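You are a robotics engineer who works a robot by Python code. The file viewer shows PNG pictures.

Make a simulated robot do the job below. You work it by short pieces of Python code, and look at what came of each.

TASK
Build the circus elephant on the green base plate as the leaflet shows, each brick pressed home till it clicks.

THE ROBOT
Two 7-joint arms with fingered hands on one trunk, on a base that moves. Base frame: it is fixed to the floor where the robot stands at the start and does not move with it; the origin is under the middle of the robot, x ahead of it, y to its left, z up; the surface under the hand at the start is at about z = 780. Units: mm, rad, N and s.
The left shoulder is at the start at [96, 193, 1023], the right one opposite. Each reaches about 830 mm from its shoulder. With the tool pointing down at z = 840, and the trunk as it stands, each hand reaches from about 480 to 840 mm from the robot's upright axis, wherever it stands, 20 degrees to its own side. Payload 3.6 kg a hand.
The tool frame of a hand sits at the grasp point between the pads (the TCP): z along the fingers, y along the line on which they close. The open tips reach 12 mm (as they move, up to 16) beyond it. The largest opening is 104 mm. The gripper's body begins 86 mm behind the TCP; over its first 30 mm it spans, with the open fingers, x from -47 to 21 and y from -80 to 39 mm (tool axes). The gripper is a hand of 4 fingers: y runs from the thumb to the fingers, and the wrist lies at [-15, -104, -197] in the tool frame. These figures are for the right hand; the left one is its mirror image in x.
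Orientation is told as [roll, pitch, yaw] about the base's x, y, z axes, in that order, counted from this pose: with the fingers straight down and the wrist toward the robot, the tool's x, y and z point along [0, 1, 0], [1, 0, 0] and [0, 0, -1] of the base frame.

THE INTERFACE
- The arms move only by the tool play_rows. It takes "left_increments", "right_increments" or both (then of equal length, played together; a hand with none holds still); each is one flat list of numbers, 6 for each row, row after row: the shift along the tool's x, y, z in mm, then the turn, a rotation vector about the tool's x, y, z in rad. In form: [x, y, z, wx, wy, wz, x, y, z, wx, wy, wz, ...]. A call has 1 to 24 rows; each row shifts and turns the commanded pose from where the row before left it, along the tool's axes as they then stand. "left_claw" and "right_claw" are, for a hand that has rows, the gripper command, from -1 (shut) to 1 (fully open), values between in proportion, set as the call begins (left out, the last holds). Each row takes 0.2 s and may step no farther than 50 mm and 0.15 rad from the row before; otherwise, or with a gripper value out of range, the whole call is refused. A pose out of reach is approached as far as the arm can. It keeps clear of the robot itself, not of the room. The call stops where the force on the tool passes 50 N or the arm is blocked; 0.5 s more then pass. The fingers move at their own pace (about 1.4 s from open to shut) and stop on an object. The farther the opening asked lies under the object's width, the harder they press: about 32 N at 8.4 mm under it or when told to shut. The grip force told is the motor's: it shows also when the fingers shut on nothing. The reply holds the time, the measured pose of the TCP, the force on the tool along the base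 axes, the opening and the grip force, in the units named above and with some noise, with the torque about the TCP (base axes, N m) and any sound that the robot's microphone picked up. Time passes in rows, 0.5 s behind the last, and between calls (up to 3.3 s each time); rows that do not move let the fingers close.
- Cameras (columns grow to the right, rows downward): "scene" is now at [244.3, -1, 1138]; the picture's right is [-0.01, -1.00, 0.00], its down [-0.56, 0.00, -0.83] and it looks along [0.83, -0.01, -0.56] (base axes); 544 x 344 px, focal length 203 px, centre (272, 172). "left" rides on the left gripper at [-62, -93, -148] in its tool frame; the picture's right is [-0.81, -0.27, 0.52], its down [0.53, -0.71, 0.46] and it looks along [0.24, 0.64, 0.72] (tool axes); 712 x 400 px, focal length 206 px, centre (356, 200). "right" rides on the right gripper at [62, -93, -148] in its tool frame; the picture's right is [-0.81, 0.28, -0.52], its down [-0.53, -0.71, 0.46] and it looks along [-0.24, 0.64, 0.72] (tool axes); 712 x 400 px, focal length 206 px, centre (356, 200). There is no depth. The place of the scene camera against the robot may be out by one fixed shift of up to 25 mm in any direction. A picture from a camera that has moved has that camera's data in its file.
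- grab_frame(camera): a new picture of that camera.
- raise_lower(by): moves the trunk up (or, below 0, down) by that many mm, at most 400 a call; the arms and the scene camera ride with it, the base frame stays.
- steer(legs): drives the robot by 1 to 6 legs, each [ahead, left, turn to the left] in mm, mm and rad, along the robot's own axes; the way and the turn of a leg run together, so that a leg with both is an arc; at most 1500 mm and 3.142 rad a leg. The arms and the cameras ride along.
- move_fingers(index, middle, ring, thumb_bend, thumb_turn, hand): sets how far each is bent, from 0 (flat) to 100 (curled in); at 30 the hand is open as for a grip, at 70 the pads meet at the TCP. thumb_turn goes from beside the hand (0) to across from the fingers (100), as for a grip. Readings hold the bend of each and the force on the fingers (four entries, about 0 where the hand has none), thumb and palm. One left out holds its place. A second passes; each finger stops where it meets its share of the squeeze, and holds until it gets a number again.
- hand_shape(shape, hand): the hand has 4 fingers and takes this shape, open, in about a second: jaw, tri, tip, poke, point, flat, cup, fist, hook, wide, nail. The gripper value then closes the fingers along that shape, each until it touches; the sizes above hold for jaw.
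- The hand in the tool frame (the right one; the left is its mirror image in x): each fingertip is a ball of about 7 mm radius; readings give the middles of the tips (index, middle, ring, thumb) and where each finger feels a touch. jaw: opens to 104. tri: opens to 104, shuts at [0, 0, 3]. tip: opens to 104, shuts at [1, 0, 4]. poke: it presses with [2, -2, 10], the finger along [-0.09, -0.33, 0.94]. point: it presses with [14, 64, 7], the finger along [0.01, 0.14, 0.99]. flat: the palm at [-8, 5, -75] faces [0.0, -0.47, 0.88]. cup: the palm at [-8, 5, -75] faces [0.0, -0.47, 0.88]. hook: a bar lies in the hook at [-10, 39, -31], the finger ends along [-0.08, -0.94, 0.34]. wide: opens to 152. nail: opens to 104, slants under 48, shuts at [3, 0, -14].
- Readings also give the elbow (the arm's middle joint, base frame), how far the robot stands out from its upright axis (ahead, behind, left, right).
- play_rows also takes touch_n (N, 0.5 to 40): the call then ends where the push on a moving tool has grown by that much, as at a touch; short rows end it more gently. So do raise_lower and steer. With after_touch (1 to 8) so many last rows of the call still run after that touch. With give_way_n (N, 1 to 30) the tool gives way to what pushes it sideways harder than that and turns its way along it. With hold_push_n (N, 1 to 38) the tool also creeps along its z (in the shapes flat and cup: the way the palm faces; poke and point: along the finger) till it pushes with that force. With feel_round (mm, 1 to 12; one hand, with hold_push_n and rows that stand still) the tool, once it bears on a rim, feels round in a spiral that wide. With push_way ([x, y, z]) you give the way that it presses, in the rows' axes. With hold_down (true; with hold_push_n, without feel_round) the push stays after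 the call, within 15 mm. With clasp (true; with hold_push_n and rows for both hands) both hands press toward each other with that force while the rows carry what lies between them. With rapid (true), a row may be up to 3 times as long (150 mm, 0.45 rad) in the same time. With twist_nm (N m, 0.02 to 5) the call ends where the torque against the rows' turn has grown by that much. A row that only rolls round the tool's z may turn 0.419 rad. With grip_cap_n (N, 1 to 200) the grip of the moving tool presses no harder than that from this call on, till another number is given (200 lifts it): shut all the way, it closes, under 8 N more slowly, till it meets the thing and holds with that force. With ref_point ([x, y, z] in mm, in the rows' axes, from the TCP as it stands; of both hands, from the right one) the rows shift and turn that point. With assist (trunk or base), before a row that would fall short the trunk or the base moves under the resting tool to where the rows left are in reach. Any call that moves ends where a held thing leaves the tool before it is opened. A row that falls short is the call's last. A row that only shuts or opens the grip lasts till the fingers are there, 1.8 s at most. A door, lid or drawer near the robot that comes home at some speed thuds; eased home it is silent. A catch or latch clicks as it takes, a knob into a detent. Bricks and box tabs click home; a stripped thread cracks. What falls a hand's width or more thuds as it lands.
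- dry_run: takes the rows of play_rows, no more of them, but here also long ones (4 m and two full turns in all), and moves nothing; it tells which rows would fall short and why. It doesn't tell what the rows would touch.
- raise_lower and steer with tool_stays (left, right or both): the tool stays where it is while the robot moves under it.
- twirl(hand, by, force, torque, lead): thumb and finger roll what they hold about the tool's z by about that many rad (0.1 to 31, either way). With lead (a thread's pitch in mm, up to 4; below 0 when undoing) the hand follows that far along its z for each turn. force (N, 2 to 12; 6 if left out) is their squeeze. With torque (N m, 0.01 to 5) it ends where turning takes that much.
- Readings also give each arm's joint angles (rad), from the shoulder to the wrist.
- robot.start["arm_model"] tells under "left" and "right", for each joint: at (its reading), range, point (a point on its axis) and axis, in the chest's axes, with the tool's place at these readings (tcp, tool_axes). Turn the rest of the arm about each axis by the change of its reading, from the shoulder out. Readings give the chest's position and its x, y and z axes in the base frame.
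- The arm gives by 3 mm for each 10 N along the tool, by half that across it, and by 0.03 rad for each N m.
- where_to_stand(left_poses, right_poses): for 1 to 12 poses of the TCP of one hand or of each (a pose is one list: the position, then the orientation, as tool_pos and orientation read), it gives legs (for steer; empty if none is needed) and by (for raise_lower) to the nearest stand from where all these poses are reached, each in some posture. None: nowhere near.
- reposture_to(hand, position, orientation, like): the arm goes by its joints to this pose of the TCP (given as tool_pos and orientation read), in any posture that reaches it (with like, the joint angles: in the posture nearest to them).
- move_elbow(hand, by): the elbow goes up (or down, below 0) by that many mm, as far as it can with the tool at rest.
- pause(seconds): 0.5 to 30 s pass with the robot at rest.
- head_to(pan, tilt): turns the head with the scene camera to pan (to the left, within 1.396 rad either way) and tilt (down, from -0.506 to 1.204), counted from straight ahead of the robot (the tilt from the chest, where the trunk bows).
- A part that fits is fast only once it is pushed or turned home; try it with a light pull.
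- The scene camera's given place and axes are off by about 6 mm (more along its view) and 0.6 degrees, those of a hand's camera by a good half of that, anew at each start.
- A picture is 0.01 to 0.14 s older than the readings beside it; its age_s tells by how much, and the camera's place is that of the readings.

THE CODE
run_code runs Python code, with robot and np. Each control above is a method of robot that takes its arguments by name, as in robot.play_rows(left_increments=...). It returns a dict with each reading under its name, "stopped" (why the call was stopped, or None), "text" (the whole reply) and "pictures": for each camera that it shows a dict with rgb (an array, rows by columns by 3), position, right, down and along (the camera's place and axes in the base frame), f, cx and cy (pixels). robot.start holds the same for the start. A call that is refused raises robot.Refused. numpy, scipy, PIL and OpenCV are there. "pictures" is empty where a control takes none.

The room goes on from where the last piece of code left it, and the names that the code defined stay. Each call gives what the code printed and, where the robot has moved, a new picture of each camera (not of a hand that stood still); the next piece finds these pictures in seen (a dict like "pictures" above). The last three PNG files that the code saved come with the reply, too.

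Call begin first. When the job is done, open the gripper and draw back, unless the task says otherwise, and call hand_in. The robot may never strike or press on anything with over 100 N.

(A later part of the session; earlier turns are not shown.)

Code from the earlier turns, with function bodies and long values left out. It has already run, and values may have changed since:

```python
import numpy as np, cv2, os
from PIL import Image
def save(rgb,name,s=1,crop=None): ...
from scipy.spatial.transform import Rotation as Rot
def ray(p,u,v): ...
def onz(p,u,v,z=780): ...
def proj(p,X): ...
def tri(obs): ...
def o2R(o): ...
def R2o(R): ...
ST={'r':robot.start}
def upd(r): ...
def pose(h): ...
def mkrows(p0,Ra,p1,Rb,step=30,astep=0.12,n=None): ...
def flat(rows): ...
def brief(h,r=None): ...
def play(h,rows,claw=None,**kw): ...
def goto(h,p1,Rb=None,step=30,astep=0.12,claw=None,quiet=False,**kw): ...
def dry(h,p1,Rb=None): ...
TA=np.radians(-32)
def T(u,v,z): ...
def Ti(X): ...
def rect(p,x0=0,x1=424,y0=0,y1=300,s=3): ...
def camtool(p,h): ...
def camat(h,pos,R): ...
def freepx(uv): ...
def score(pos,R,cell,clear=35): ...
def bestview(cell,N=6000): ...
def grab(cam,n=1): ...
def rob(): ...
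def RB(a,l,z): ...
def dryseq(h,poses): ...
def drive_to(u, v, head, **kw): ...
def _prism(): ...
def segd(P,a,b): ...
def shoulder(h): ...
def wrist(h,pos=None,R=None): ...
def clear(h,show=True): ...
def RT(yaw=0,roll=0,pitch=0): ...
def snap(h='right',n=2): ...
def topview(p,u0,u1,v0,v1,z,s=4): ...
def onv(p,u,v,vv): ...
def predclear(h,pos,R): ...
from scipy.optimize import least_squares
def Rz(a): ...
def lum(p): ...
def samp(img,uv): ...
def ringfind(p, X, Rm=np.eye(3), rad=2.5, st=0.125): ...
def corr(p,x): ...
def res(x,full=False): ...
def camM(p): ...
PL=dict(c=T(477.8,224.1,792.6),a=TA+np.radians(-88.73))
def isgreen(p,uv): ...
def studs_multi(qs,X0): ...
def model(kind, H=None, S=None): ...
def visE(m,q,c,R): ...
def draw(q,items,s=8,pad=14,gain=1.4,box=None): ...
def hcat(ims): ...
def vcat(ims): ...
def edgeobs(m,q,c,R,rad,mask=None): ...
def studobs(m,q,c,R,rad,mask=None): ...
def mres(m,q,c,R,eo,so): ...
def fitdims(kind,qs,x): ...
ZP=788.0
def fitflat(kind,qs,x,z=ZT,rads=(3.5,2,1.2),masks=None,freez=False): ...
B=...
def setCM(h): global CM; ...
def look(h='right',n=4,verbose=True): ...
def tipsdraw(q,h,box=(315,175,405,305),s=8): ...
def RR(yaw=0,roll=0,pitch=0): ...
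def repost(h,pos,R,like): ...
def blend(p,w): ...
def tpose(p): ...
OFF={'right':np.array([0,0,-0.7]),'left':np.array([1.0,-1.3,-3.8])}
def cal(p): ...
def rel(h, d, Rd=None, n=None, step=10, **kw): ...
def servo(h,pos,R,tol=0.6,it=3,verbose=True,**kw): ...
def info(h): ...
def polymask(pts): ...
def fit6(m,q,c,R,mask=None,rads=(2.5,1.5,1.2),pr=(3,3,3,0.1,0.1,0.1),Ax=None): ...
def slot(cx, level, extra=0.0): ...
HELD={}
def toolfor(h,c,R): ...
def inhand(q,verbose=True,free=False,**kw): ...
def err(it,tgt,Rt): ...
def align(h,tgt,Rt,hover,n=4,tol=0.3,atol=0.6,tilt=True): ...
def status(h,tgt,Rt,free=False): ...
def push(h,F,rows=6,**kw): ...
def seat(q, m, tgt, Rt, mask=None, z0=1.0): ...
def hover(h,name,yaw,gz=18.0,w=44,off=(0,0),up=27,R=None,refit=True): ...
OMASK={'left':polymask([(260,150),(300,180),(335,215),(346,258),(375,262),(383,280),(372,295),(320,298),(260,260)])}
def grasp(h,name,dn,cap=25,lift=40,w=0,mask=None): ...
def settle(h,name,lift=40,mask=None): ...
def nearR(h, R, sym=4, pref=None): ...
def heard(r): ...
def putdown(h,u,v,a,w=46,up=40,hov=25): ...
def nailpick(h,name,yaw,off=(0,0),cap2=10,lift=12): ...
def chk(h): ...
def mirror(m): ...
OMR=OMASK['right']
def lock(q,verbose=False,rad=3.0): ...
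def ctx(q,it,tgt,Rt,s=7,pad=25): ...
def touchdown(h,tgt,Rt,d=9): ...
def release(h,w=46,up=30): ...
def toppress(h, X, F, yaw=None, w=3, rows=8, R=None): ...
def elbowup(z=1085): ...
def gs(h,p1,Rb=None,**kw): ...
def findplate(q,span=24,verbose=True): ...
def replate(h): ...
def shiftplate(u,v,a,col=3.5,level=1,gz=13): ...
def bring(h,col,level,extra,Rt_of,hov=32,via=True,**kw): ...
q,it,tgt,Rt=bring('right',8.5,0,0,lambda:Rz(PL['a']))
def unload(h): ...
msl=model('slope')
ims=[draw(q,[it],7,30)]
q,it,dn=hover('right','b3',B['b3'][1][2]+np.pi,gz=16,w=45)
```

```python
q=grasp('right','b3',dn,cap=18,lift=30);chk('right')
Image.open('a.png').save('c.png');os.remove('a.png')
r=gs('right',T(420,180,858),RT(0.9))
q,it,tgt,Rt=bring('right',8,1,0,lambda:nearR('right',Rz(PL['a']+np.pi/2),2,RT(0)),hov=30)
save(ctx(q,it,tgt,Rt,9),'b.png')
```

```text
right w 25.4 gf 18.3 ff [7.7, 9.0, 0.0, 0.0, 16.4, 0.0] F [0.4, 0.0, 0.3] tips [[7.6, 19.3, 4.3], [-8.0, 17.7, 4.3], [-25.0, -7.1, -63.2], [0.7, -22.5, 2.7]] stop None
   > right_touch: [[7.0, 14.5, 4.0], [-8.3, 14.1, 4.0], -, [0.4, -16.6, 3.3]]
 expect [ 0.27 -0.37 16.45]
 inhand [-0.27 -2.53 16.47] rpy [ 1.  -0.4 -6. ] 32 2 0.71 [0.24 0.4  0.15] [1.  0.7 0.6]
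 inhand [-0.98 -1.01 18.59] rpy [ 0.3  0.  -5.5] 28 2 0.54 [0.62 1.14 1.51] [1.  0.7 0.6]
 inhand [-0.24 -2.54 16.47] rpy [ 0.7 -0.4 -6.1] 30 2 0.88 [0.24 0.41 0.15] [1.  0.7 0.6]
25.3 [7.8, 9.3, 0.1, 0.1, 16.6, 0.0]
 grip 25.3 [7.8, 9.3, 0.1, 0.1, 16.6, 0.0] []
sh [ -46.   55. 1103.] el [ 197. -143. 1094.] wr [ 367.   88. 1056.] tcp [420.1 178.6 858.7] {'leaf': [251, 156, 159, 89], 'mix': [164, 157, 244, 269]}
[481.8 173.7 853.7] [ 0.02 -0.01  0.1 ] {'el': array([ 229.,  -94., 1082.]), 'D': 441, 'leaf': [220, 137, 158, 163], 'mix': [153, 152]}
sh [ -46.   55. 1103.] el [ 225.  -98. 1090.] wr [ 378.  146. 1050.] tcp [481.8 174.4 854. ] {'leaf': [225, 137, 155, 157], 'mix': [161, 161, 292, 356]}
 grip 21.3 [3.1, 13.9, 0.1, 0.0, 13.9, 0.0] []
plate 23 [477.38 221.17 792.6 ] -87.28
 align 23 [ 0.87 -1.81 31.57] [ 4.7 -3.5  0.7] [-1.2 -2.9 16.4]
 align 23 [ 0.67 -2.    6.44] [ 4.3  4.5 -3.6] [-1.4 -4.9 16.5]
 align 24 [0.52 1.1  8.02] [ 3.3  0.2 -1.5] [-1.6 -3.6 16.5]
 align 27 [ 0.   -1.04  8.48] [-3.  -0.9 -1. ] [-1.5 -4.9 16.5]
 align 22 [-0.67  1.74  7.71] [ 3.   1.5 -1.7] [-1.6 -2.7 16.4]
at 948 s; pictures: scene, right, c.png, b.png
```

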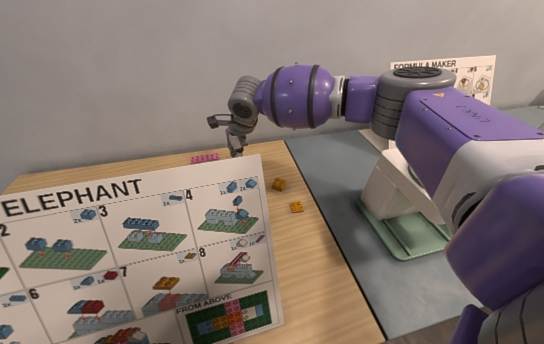

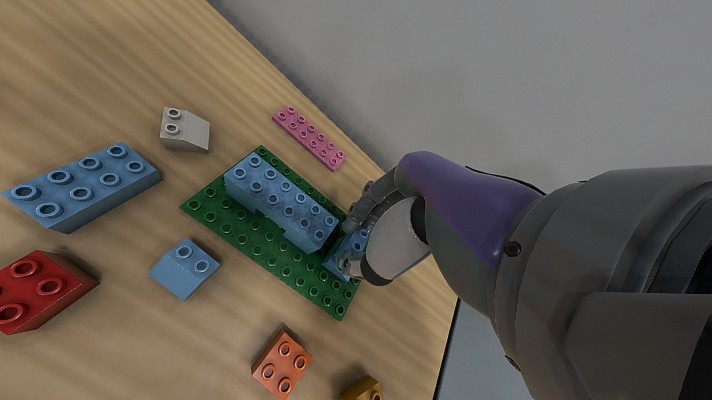

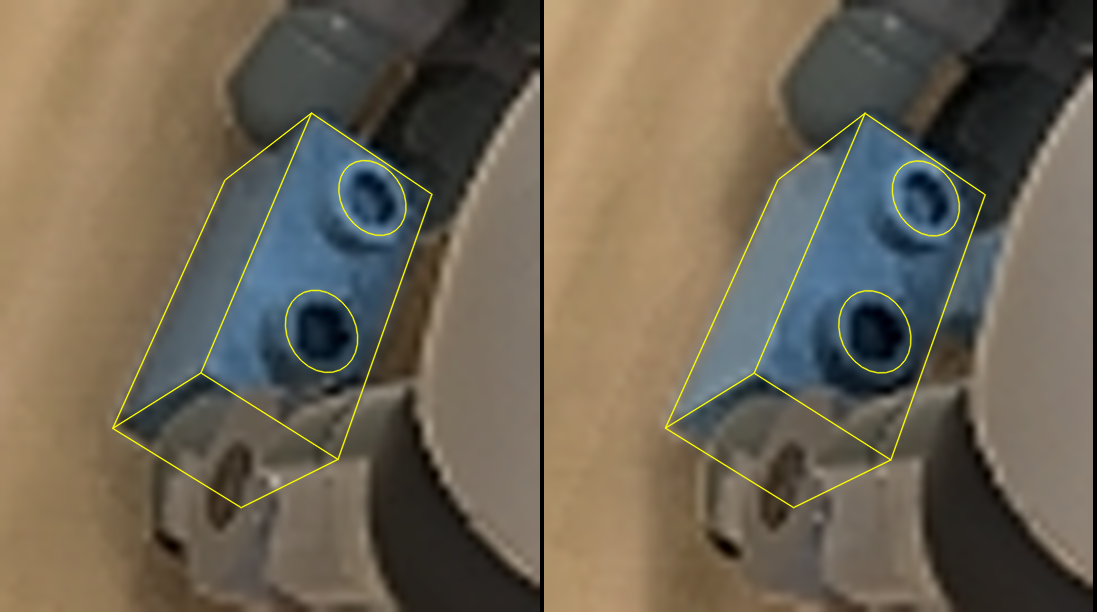

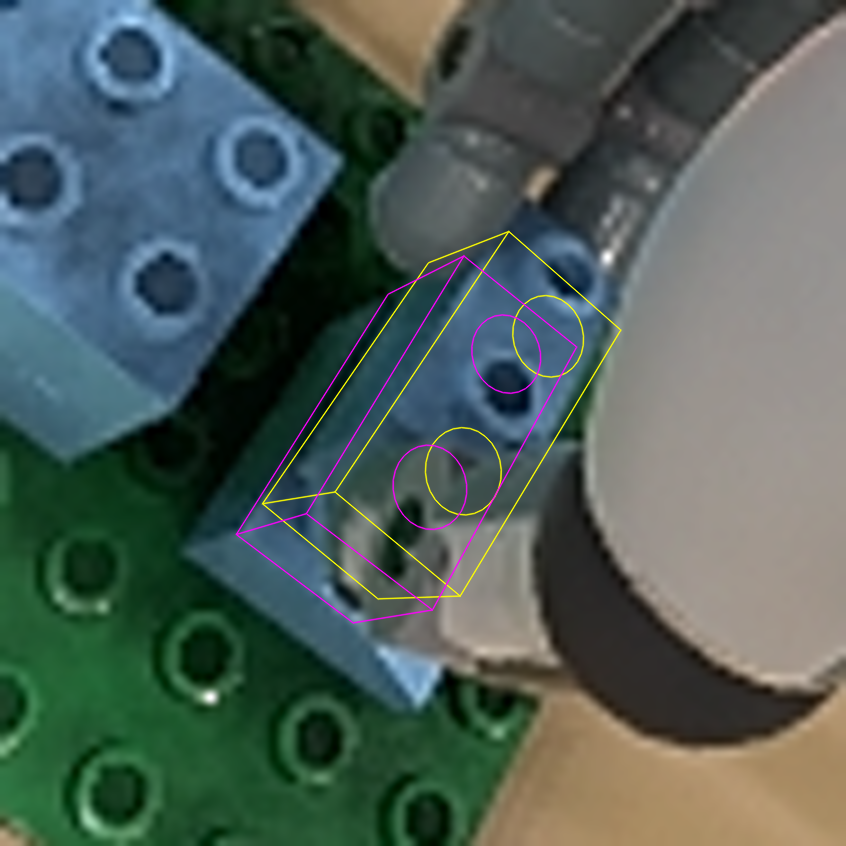

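```python
import inspect
q=look('right',4);info('right');print(q.keys());print(ST['r'].keys());print(HELD['right'].keys(),B)
save(q['rgb'],'a.png')
```

```text
lock 22 0.09 shift [-0.32  0.52 -0.06] [-0.01  0.01 -0.04]
right w 21.5 gf 15.6 ff [2.0, 13.6, 0.0, 0.1, 13.7, 0.2] F [-1.0, -0.1, -1.4] tips [[10.0, 12.2, 2.6], [-8.2, 18.8, 3.3], [-24.4, -4.7, -65.8], [0.2, -18.6, 3.2]] stop None
   > right_touch: [[3.1, 12.3, 2.9], [-7.3, 16.5, 5.7], -, [-1.4, -14.4, 2.3]]
dict_keys(['position', 'right', 'down', 'along', 'f', 'cx', 'cy', 'age_s', 'rgb', 'tp', 'tR', 'hand', 'L', 'n', 'rms', 'ks'])
dict_keys(['stopped', 'text', 'clock', 'left_tool_pos', 'left_orientation', 'left_wrist_force', 'left_moment', 'left_width', 'left_finger_force', 'left_shape', 'left_bend', 'left_finger forces', 'left_fingertips', 'left_joint angles', 'left_elbow', 'right_tool_pos', 'right_orientation', 'right_wrist_force', 'right_moment', 'right_width', 'right_finger_force', 'right_shape', 'right_bend', 'right_finger forces', 'right_fingertips', 'right_joint angles', 'right_elbow', 'trunk travel left (down, up)', 'robot x, y, heading', 'stands out', 'chest position', 'chest axes', 'head pan, tilt', 'pictures', 'arm_model', "left joints allow a turn about the tool's z of", "right joints allow a turn about the tool's z of", 'left_mean force', 'right_mean force', 'stops so far', 'stopped in leg 1', 'right hand out of reach, approached as far as the arm can', 'stopped in row 12 (right hand)', 'right_touch', 'cut short', 'left_touch', 'stopped in row 16 (left hand)', 'stopped in row 1 (left hand)', 'stopped in row 14 (left hand)', 'stopped in row 8 (left hand)', 'heard', 'stopped in row 13 (left hand)', 'the left tool went since the first touch', 'stopped in row 11 (left hand)', 'stopped in row 15 (left hand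)', 'stopped in row 10 (left hand)', 'stopped in row 3 (left hand)', 'stopped in row 12 (left hand)', 'left hand out of reach, approached as far as the arm can', 'stopped in row 13 (right hand)', 'stopped in row 14 (right hand)', 'stopped in row 9 (right hand)'])
dict_keys(['m', 'c', 'R', 'name', 'z']) {'b4': ((2, 2, 'H'), array([592.59, 343.9 ,   0.15])), 'b2': ((2, 2, 'H'), array([390.47, 526.39,  -0.34])), 'b24': ((4, 2, 'H'), array([405.3 , 352.27,  -0.02])), 'white': ('slope', array([477.89, 357.34,  -0.77])), 'red': ((2, 2, 'H'), array([346.6 , 314.74,   1.57])), 'pink': ((6, 2, 'P'), array([577.95, 283.1 ,   1.59])), 'b3': ((2, 1, 'H'), array([349.32, 222.99,  -1.57])), 'b1': ('slope', array([396.34, 263.94,   3.13])), 'orange': ((2, 2, 'H'), array([384.91, 160.9 ,  -0.07])), 'red24': ((4, 2, 'H'), array([378.19, 462.4 ,   0.05])), 'sl': ('slope', array([456.77,  80.49,   3.58])), 'yp': ((2, 2, 'P'), array([306.28,  50.31,  -0.07])), 'yb': ((2, 2, 'H'), array([391.92,  76.18,   0.9 ])), 'b26': ((6, 2, 'H'), array([180.08,  96.35,   0.39]))}
at 948 s; pictures: scene, a.png
```

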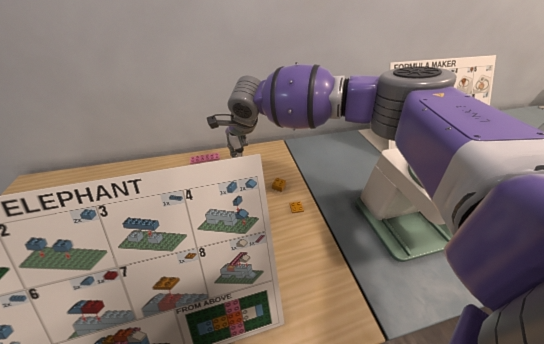

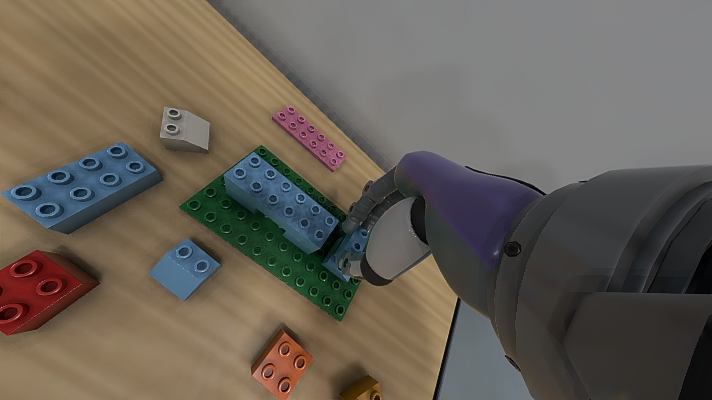

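```python
h='right'
tp,tR=tpose(q);print(Ti(tp),R2o(Rz(-TA)@tR),HELD[h]['c'],np.degrees(Rot.from_matrix(HELD[h]['R']).as_euler('xyz')))
a=tipsdraw(q,h,box=(305,190,405,305),s=8)
save(hcat([a]),'a.png')
```

```text
[486.33 176.34 830.7 ] [0.01 0.16 0.19] [-1.57 -2.75 16.45] [177.74 -11.96 -80.23]
at 948 s; pictures: a.png
```

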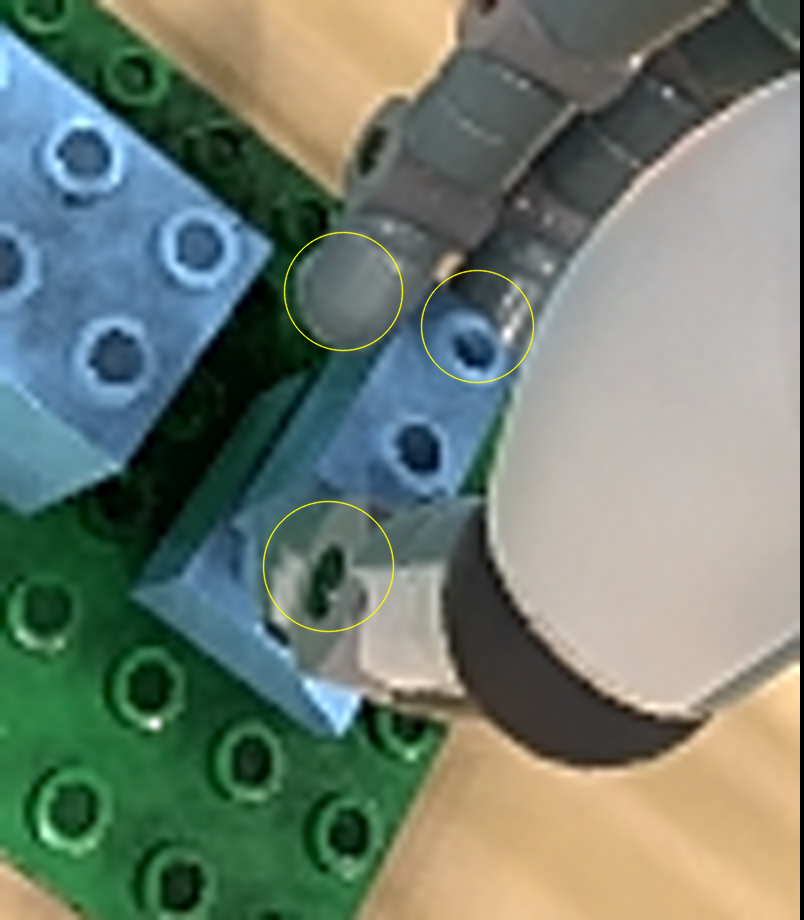

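```python
m=HELD[h]['m'];res=[]
px=np.array([[476,345],[418,447],[432,292],[322,472]])/8+[305-.5,190-.5]
P=np.array([[8,0,23.8],[-8,0,23.8],[15.9,7.9,19.2],[-15.9,7.9,19.2]])
R0=Rz(TA+0.1)
def f(x):
    R=Rot.from_rotvec(x[3:]).as_matrix()@R0;c=tp+x[:3]
    cl=tR.T@(c+R@[0,0,14]-tp)
    return np.r_[(proj(q,c+P@R.T)-px).ravel()*2,x[3:]*3,(cl[0]+5)/2,(cl[1]-1)/2]
s=least_squares(f,np.r_[0,0,-15,0,0,0]);x=s.x;R=Rot.from_rotvec(x[3:]).as_matrix()@R0;c=tp+x[:3]
print(s.fun.round(2),Ti(c),np.degrees(Rot.from_matrix(Rz(-TA)@R).as_euler('xyz')),tR.T@(c-tp))
c2,R2,inf=fit6(m,q,c,R,OMASK[h],Ax=tR);print(Ti(c2),np.degrees(Rot.from_matrix(Rz(-TA)@R2).as_euler('xyz')),tR.T@(c2-tp),inf)
print(Ti(slot(8,1)))
save(hcat([draw(q,[(m,c,R)],9,14),draw(q,[(m,c2,R2)],9,14)]),'a.png')
```

```text
[ 0.15  0.89  1.27 -0.83 -0.27 -0.51 -1.25  0.47 -0.24  0.98 -0.32 -0.43  0.49] [485.14 167.75 811.94] [-13.32  13.9   -2.03] [-8.47  0.18 18.84]
[484.89 167.75 811.98] [-11.61  15.02   2.64] [-8.43 -0.07 18.85] {'ne': 10, 'ns': 2, 'rms': 1.8866669095652522, 'sd': array([1.45, 1.65, 2.1 , 0.02, 0.05, 0.02]), 'x': array([ 0.04, -0.25,  0.  ,  0.02,  0.02, -0.08])}
[479.65 173.22 807.2 ]
at 948 s; pictures: a.png
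```

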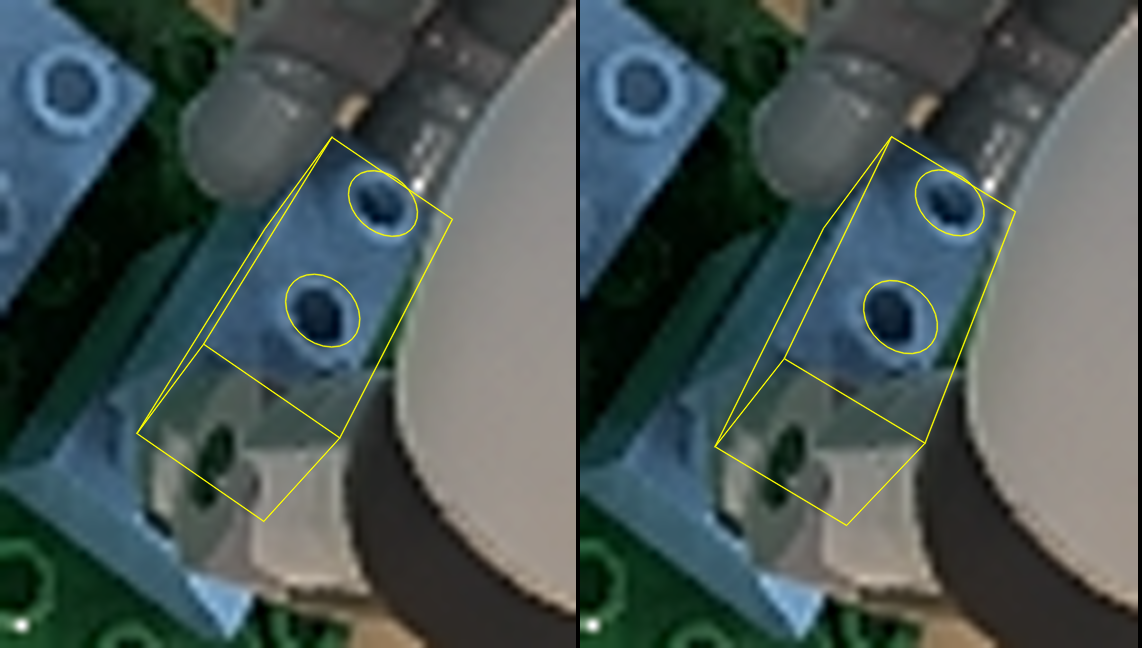

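```python
r=rel(h,[0,0,14],step=3);print(r[h+'_width'],r[h+'_finger forces'])
p0,R0=pose(h);d=T(490,90,842)+OFF[h]-p0
r=rel(h,d,step=6);info(h)
q=look(h,4);tp,tR=tpose(q);print(Ti(tp))
a=tipsdraw(q,h,box=(305,190,405,305),s=8)
save(hcat([a]),'a.png')
```

```text
21.5 [4.7, 17.3, 0.0, 0.0, 18.8, 0.0]
right w 20.4 gf 17.8 ff [2.1, 18.8, 0.1, 0.1, 16.6, 0.0] F [3.0, -4.2, 16.6] tips [[8.6, 8.6, 2.3], [-8.8, 22.3, 5.1], [-24.4, -4.7, -65.8], [0.7, -15.9, 2.2]] stop None
   > right_touch: [[3.2, 7.2, 1.6], [-8.6, 19.5, 5.3], -, [0.3, -11.3, 2.1]]
lock failed 0
[498.2   92.43 889.06]
at 953 s; pictures: scene, right, a.png
```

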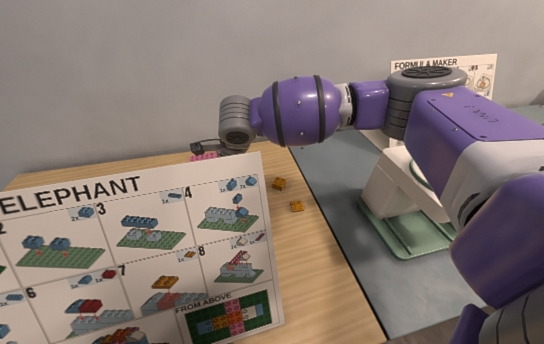

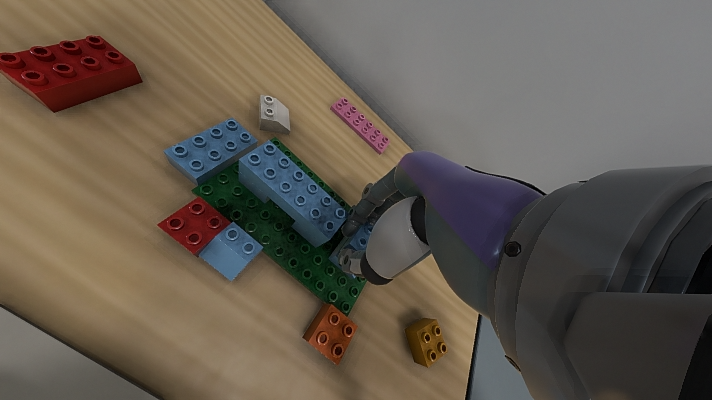

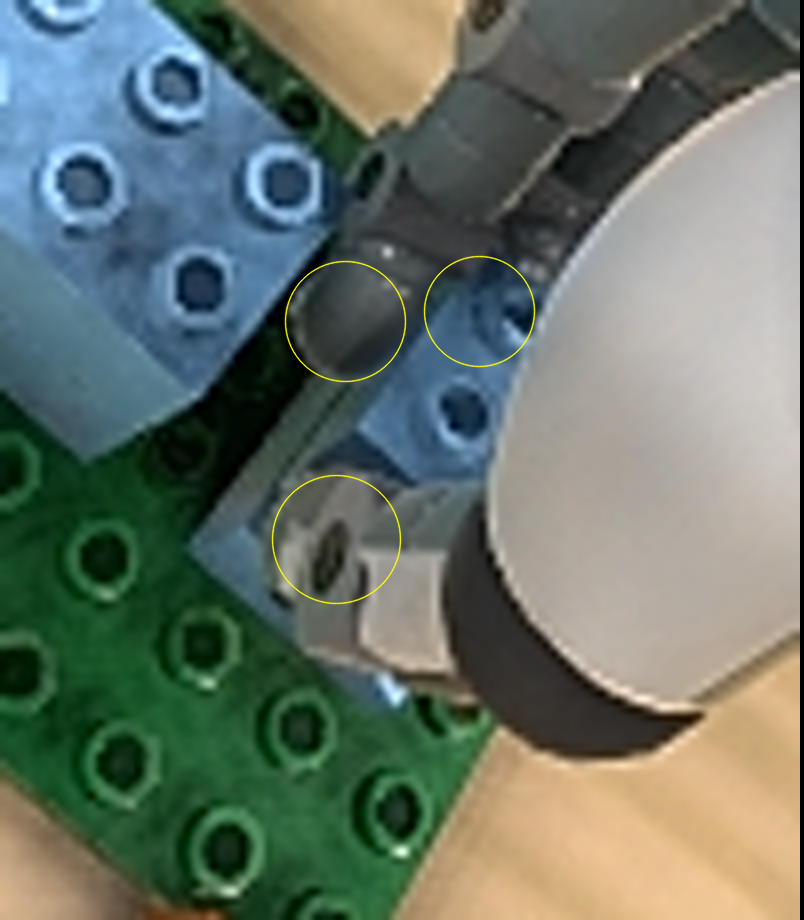

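```python
R0=np.array([[0,1,0],[1,0,0],[0,0,-1.]]).T
p_,R_=pose('right');print(Ti(p_-OFF['right']),R2o(Rz(-TA)@R_));print(ST['r']['text'])
import types
used=set()
for k_,f_ in list(globals().items()):
    if isinstance(f_,types.FunctionType) and f_.__globals__ is globals():
        def names(co):
            s_=set(co.co_names)
            for c_ in co.co_consts:
                if isinstance(c_,types.CodeType): s_|=names(c_)
            return s_
        used|={n_ for n_ in names(f_.__code__) if n_ in globals() and not callable(globals()[n_])}
print(sorted(used))
```

```text
[410.85 209.8  821.2 ] [0.01 0.14 0.19]
clock: 953.3
left_tool_pos: [424.9, 689.9, 430.3]
left_orientation: [-0.003, 0.348, -0.41]
left_wrist_force: [-0.2, 0.9, -0.2]
left_mean force: [-0.04, -0.35, -0.14]
left_moment: [-0.02, -0.03, 0.03]
left_width: 45.8
left_finger_force: 0.0
left_shape: tri
left_bend: [52.0, 52.0, 95.0, 52.0, 100.0]
left_finger forces: [0.0, 0.0, 0.0, 0.1, 0.0, 0.0]
left_fingertips: [[-8.1, 30.0, 3.8], [9.0, 29.8, 4.4], [24.8, -7.4, -55.2], [-1.4, -30.9, 2.8]]
left_joint angles: [-0.276, 0.771, -0.377, 1.4, 0.073, -0.079, 0.48]
left_elbow: [326.1, 743.7, 929.6]
right_tool_pos: [884.6, 24.2, 820.5]
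right_orientation: [0.014, 0.14, -0.372]
right_wrist_force: [3.1, -3.6, 16.8]
right_mean force: [3.3, -4.03, 16.71]
right_moment: [-0.11, -0.07, -0.01]
right_width: 20.4
right_finger_force: 18.1
right_shape: tri
right_bend: [70.0, 58.0, 100.0, 61.0, 100.0]
right_finger forces: [2.0, 18.8, 0.0, 0.1, 16.6, 0.0]
right_fingertips: [[8.6, 8.6, 2.3], [-8.8, 22.3, 5.1], [-24.4, -4.7, -65.8], [0.7, -15.9, 2.2]]
right_touch: [[3.6, 7.8, 2.2], [-7.5, 18.4, 4.3], -, [-0.5, -10.8, 2.2]]
right_joint angles: [2.039, 1.004, -1.679, 1.831, 0.991, -1.187, 1.241]
right_elbow: [576.2, -133.1, 1081.1]
trunk travel left (down, up): [-338.0, 199.0]
robot x, y, heading: [357.4, 337.4, -0.113]
stands out: [620.0, 277.0, 491.0, 508.0]
chest position: [417.5, 329.2, 1113.7]
chest axes: [[0.8393, -0.0937, -0.5356], [0.1108, 0.9938, -0.0001], [0.5323, -0.0592, 0.8445]]
head pan, tilt: [-0.7, 0.749]
stops so far: 1
['B', 'CAL', 'CIRC', 'CM', 'CMS', 'CT', 'DIM', 'HELD', 'HP', 'Image', 'LEAF', 'MASK', 'MIX', 'MTS', 'OBS', 'OFF', 'OMASK', 'P', 'PG', 'PL', 'R0', 'ST', 'TA', 'TL', 'TO', 'TU', 'TV', 'V', 'VV', 'ZP', 'ZT', 'cv2', 'fix', 'ln', 'lx', 'ly', 'mts', 'ndi', 'np', 'pi', 'px', 'q', 'rng', 'robot', 'tR', 'tp', 'x']
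at 953 s; pictures: none, as the robot has not moved
```

```python
for k_,f_ in list(globals().items()):
    if isinstance(f_,types.FunctionType) and f_.__globals__ is globals():
        n_=names(f_.__code__)&{'P','px','q','x','tR','tp'}
        if n_: print(k_,n_)
print(ST['r'].get('heard'))
_R0=R0.copy()
def o2R(o): return Rot.from_euler('xyz',o).as_matrix()@np.array([[0,1,0],[1,0,0],[0,0,-1.]])
def R2o(R): return Rot.from_matrix(R@np.array([[0,1,0],[1,0,0],[0,0,-1.]])).as_euler('xyz')
unload('right');info('right')
PL['c']=PL['c']+T(410.85,209.8,0)-T(486.3,176.3,0)
q=replate('right');print(q.get('n'))
save(topview(q,300,560,60,420,ZP,3),'a.png')
it=(HELD[h]['m'],slot(8,1),Rz(PL['a']+np.pi/2))
save(draw(q,[it,(model('slope'),slot(8.5,0),Rz(PL['a'])),(model((6,2,'H')),slot(3.5,1),Rz(PL['a']))],6,20),'b.png')
```

```text
lock {'x'}
fitdims {'x'}
fitflat {'x'}
f {'tp', 'q', 'tR', 'px', 'P'}
fit6 {'x'}
findplate {'x'}
click
 unloaded [ 0.5 -1.3  4.4]
right w 21.5 gf 18.1 ff [0.8, 17.0, 0.1, 0.0, 16.3, 0.1] F [0.1, -0.4, 1.3] tips [[9.1, 11.2, 2.8], [-9.5, 21.1, 4.2], [-24.4, -4.7, -65.8], [2.1, -17.2, 2.2]] stop None
   > right_touch: [[9.4, 15.3, -2.4], [-7.9, 18.2, 4.5], -, [1.6, -11.7, 1.6]]
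plate 20 [405.52 252.84 792.6 ] -91.63
21
at 959 s; pictures: scene, right, a.png, b.png
```

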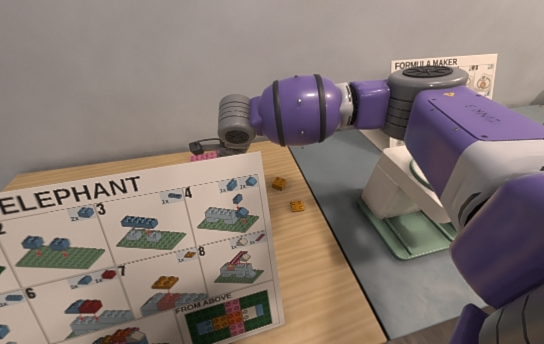

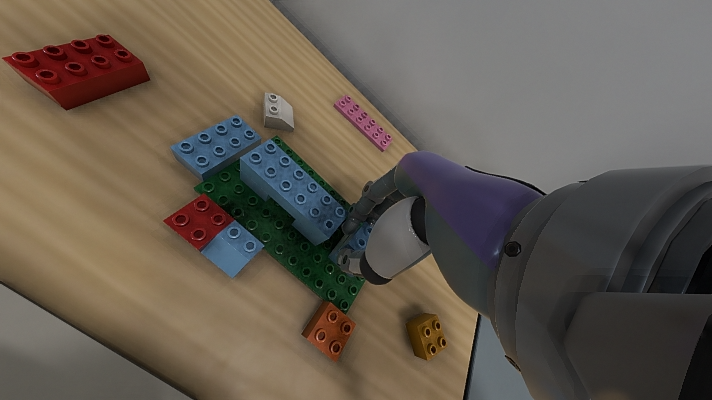

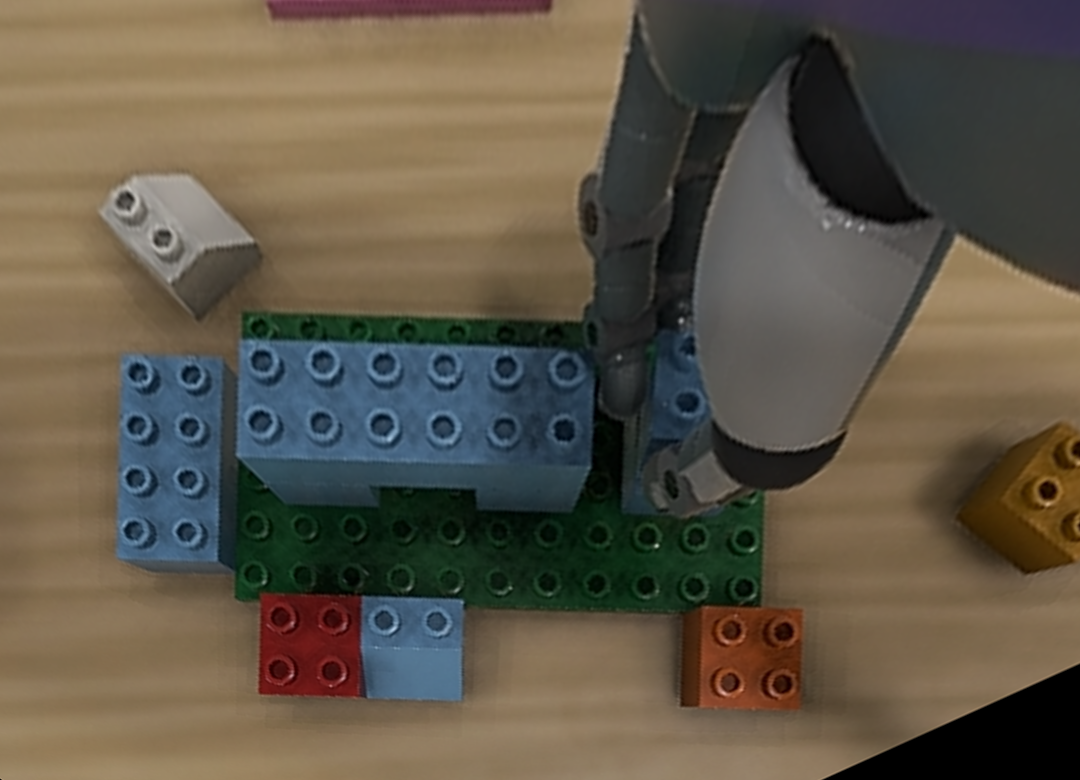

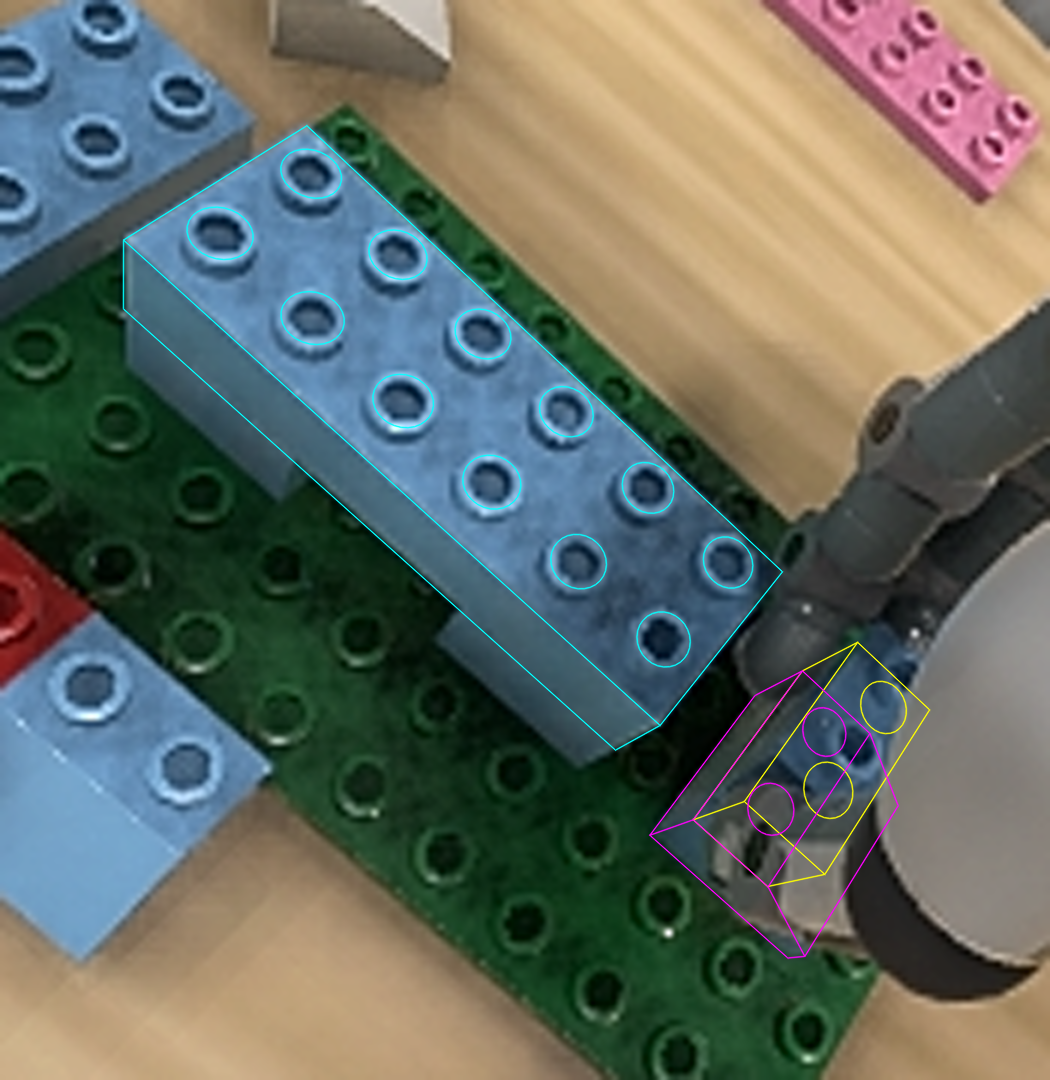

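```python
h='right'
r=rel(h,[0,0,8],step=2);info(h);print(Ti(pose(h)[0]-OFF[h]))
q=look(h,4);print(Ti(tpose(q)[0]))
r=rel(h,[0,0,22],step=4);info(h)
q=look(h,4);print(Ti(tpose(q)[0]))
save(tipsdraw(q,h,box=(305,190,405,305),s=8),'a.png')
```

```text
right w 21.5 gf 18.0 ff [0.4, 16.9, 0.1, 0.1, 16.3, 0.0] F [0.2, 0.2, -0.5] tips [[9.1, 11.2, 2.8], [-9.5, 21.1, 4.2], [-24.4, -4.7, -65.8], [2.1, -17.2, 2.2]] stop None
   > right_touch: [[2.0, 9.7, 1.5], [-7.6, 18.2, 4.3], -, [0.3, -12.2, 2.3]]
[407.01 209.16 830.3 ]
lock 20 0.05 shift [-0.8  -0.64  0.67] [-0.01  0.02  0.02]
[405.02 208.64 831.2 ]
right w 21.4 gf 17.3 ff [2.2, 14.9, 0.1, 0.0, 15.6, 0.0] F [0.4, 0.2, -0.1] tips [[7.5, 9.5, 2.3], [-9.5, 21.1, 4.2], [-24.4, -4.7, -65.8], [-0.2, -18.1, 2.2]] stop None
   > right_touch: [[2.4, 8.2, 2.1], [-8.1, 18.4, 3.7], -, [-1.1, -13.0, 2.0]]
lock 20 0.02 shift [-0.31 -1.14  0.58] [-0.01  0.    0.  ]
[404.21 208.86 851.92]
at 963 s; pictures: scene, right, a.png
```

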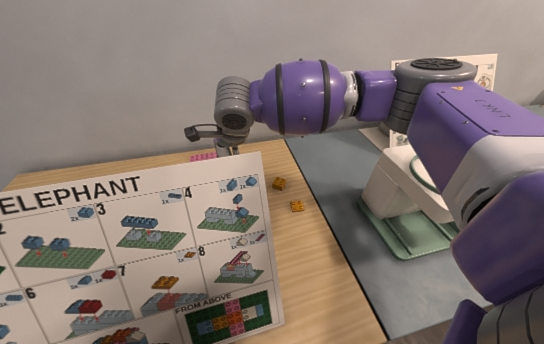

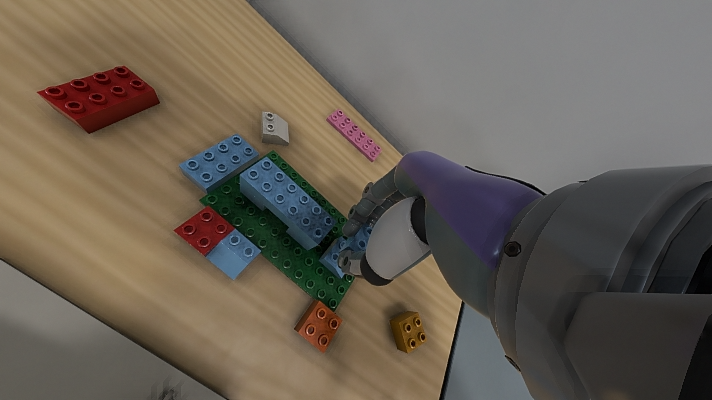

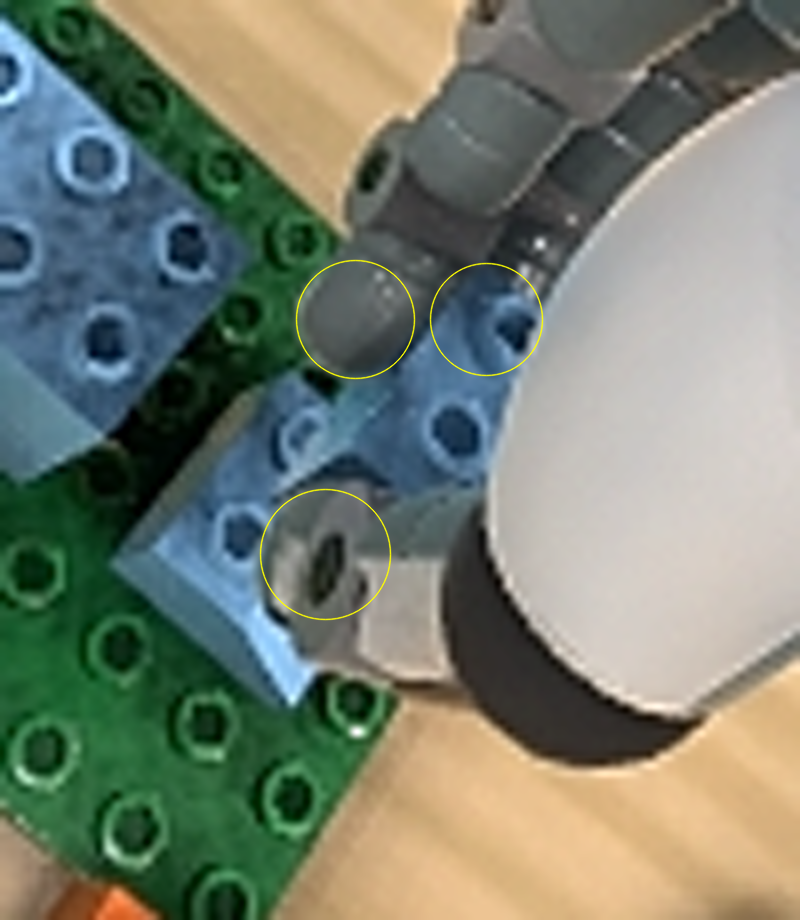

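```python
p_,R_=pose(h);d_=T(480,75,850)+OFF[h]-p_;print(Rz(-TA)@d_,predclear(h,T(480,75,800),R_))
r=rel(h,d_,step=8);info(h);print(Ti(pose(h)[0]-OFF[h]))
q=look(h,4);print(Ti(tpose(q)[0]))
save(tipsdraw(q,h,box=(315,200,395,290),s=11),'a.png')
```

```text
[  74.87 -135.47   -0.2 ] {'el': array([ 203., -131., 1110.]), 'D': 468, 'leaf': [248, 207, 223, 187], 'mix': [179, 148]}
right w 20.8 gf 17.8 ff [1.8, 15.8, 0.0, 0.1, 15.3, 0.0] F [-0.3, 0.4, 0.2] tips [[8.1, 10.0, 1.7], [-9.5, 21.1, 4.2], [-24.4, -4.7, -65.8], [2.0, -17.0, 1.8]] stop None
   > right_touch: [[3.2, 7.3, 2.4], [-7.2, 17.9, 4.9], -, [0.7, -13.5, 2.1]]
[480.27  76.06 852.7 ]
lock 41 0.09 shift [ 0.97 -0.29  0.85] [ 0.1   0.16 -0.02]
[480.33  75.21 853.38]
at 968 s; pictures: scene, right, a.png
```

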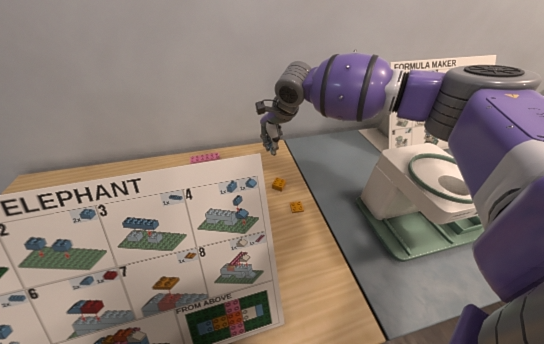

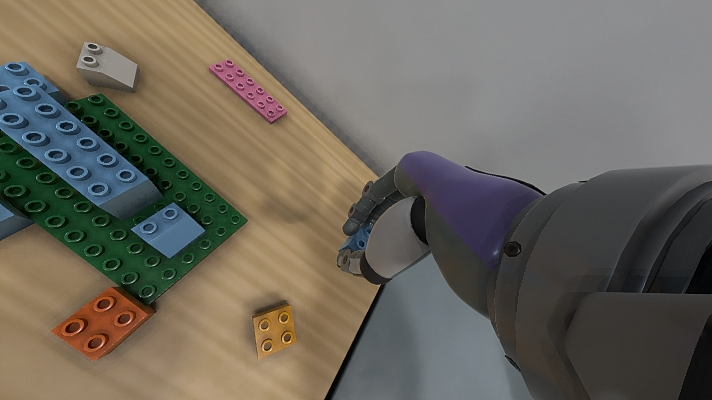

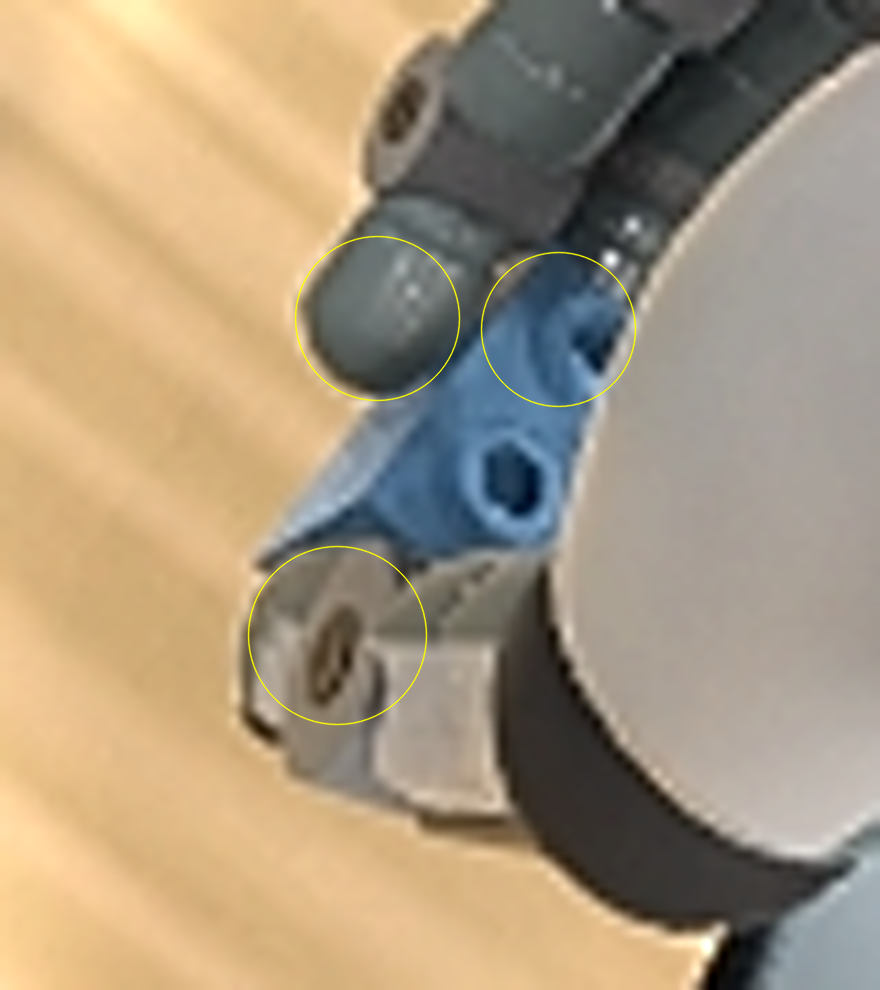

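```python
def fitb3(q,pts,P3,lines=()):
    tp,tR=tpose(q);Rb=Rz(TA)
    def f(x):
        R=Rot.from_rotvec(x[3:]).as_matrix()@Rb;c=tp+x[:3]
        out=[(proj(q,c+P3@R.T)-pts).ravel()*2,x[3:]*1]
        for A,Bb,u in lines:
            a,b=proj(q,c+np.array([A,Bb])@R.T);n=np.array([-(b-a)[1],(b-a)[0]]);n/=np.linalg.norm(n);out.append([2*n@(u-a)])
        # middle finger touches the far end face, index the left side
        cm=R.T@(tp+tR@np.array(ST['r']['right_fingertips'][1])-c);ci=R.T@(tp+tR@np.array(ST['r']['right_fingertips'][0])-c)
        out.append([(cm[0]-15.9-4)/3,(ci[1]-7.9-6)/3])
        return np.concatenate(out)
    s=least_squares(f,np.r_[0,0,-15,0,0,0]);x=s.x;R=Rot.from_rotvec(x[3:]).as_matrix()@Rb;c=tp+x[:3]
    print(s.fun.round(2),Ti(c),np.degrees(Rot.from_matrix(Rz(-TA)@R).as_euler('xyz')),tR.T@(c-tp));return c,R
cv_=lambda a:np.array(a)/11+[315-.5,200-.5]
c_,Rb_=fitb3(q,cv_([[595,345],[512,482],[543,250],[372,497],[257,562]]),np.array([[8,0,23.8],[-8,0,23.8],[15.9,7.9,19.2],[-15.9,7.9,19.2],[-15.9,7.9,0]]),[([-15.9,7.9,0],[15.9,7.9,0],cv_([385,400]))])
m_=HELD[h]['m'];tp,tR=tpose(q)
c2_,R2_,inf=fit6(m_,q,c_,Rb_,OMASK[h],Ax=tR);print(Ti(c2_),np.degrees(Rot.from_matrix(Rz(-TA)@R2_).as_euler('xyz')),tR.T@(c2_-tp),inf)
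save(hcat([draw(q,[(m_,c_,Rb_)],10,10),draw(q,[(m_,c2_,R2_)],10,10)]),'a.png')
```

```text
[ 0.69  0.65  0.38 -0.7   0.26 -0.33 -0.91  0.05  0.01  0.84  0.06  0.15 -0.07  0.73 -1.6   0.5 ] [484.76  69.23 834.98] [-2.07  9.17 -4.1 ] [-6.97  6.12 17.55]
[486.67  69.87 834.88] [-0.51  4.99 -2.29] [-6.69  8.1  17.33] {'ne': 31, 'ns': 1, 'rms': 0.661816411405458, 'sd': array([0.66, 1.07, 1.66, 0.02, 0.02, 0.01]), 'x': array([ 0.28,  1.98, -0.22, -0.08,  0.  , -0.03])}
at 968 s; pictures: a.png
```

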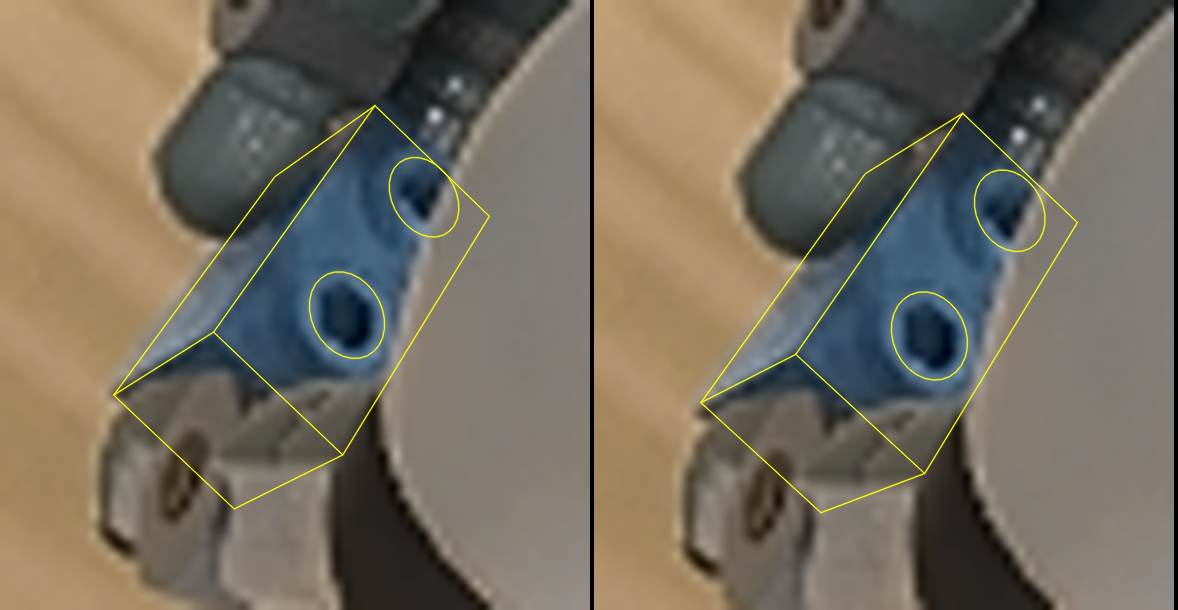

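```python
Rm_=Rot.from_matrix([Rb_,R2_]).mean().as_matrix();cm_=(c_+c2_)/2
HELD[h]['c'],HELD[h]['R']=tR.T@(cm_-tp),tR.T@Rm_;HELD[h]['z']=HELD[h]['c'][2]
q,it=putdown(h,470,70,np.radians(-3),w=56,up=40,hov=20)
save(draw(q,[it],8,25),'a.png')
```

```text
sh [ -47.   54. 1108.] el [ 176. -168. 1086.] wr [ 370.   39. 1031.] tcp [463.5  74.6 831.6] {'leaf': [264, 187, 188, 148], 'mix': [156, 137, 189, 245]}
 down [ 0.2 -0.1 -5.7] True
[] [-0.4, -0.7, 0.2]
b3 [472.8  70.2] -3.2
at 978 s; pictures: scene, right, a.png
```

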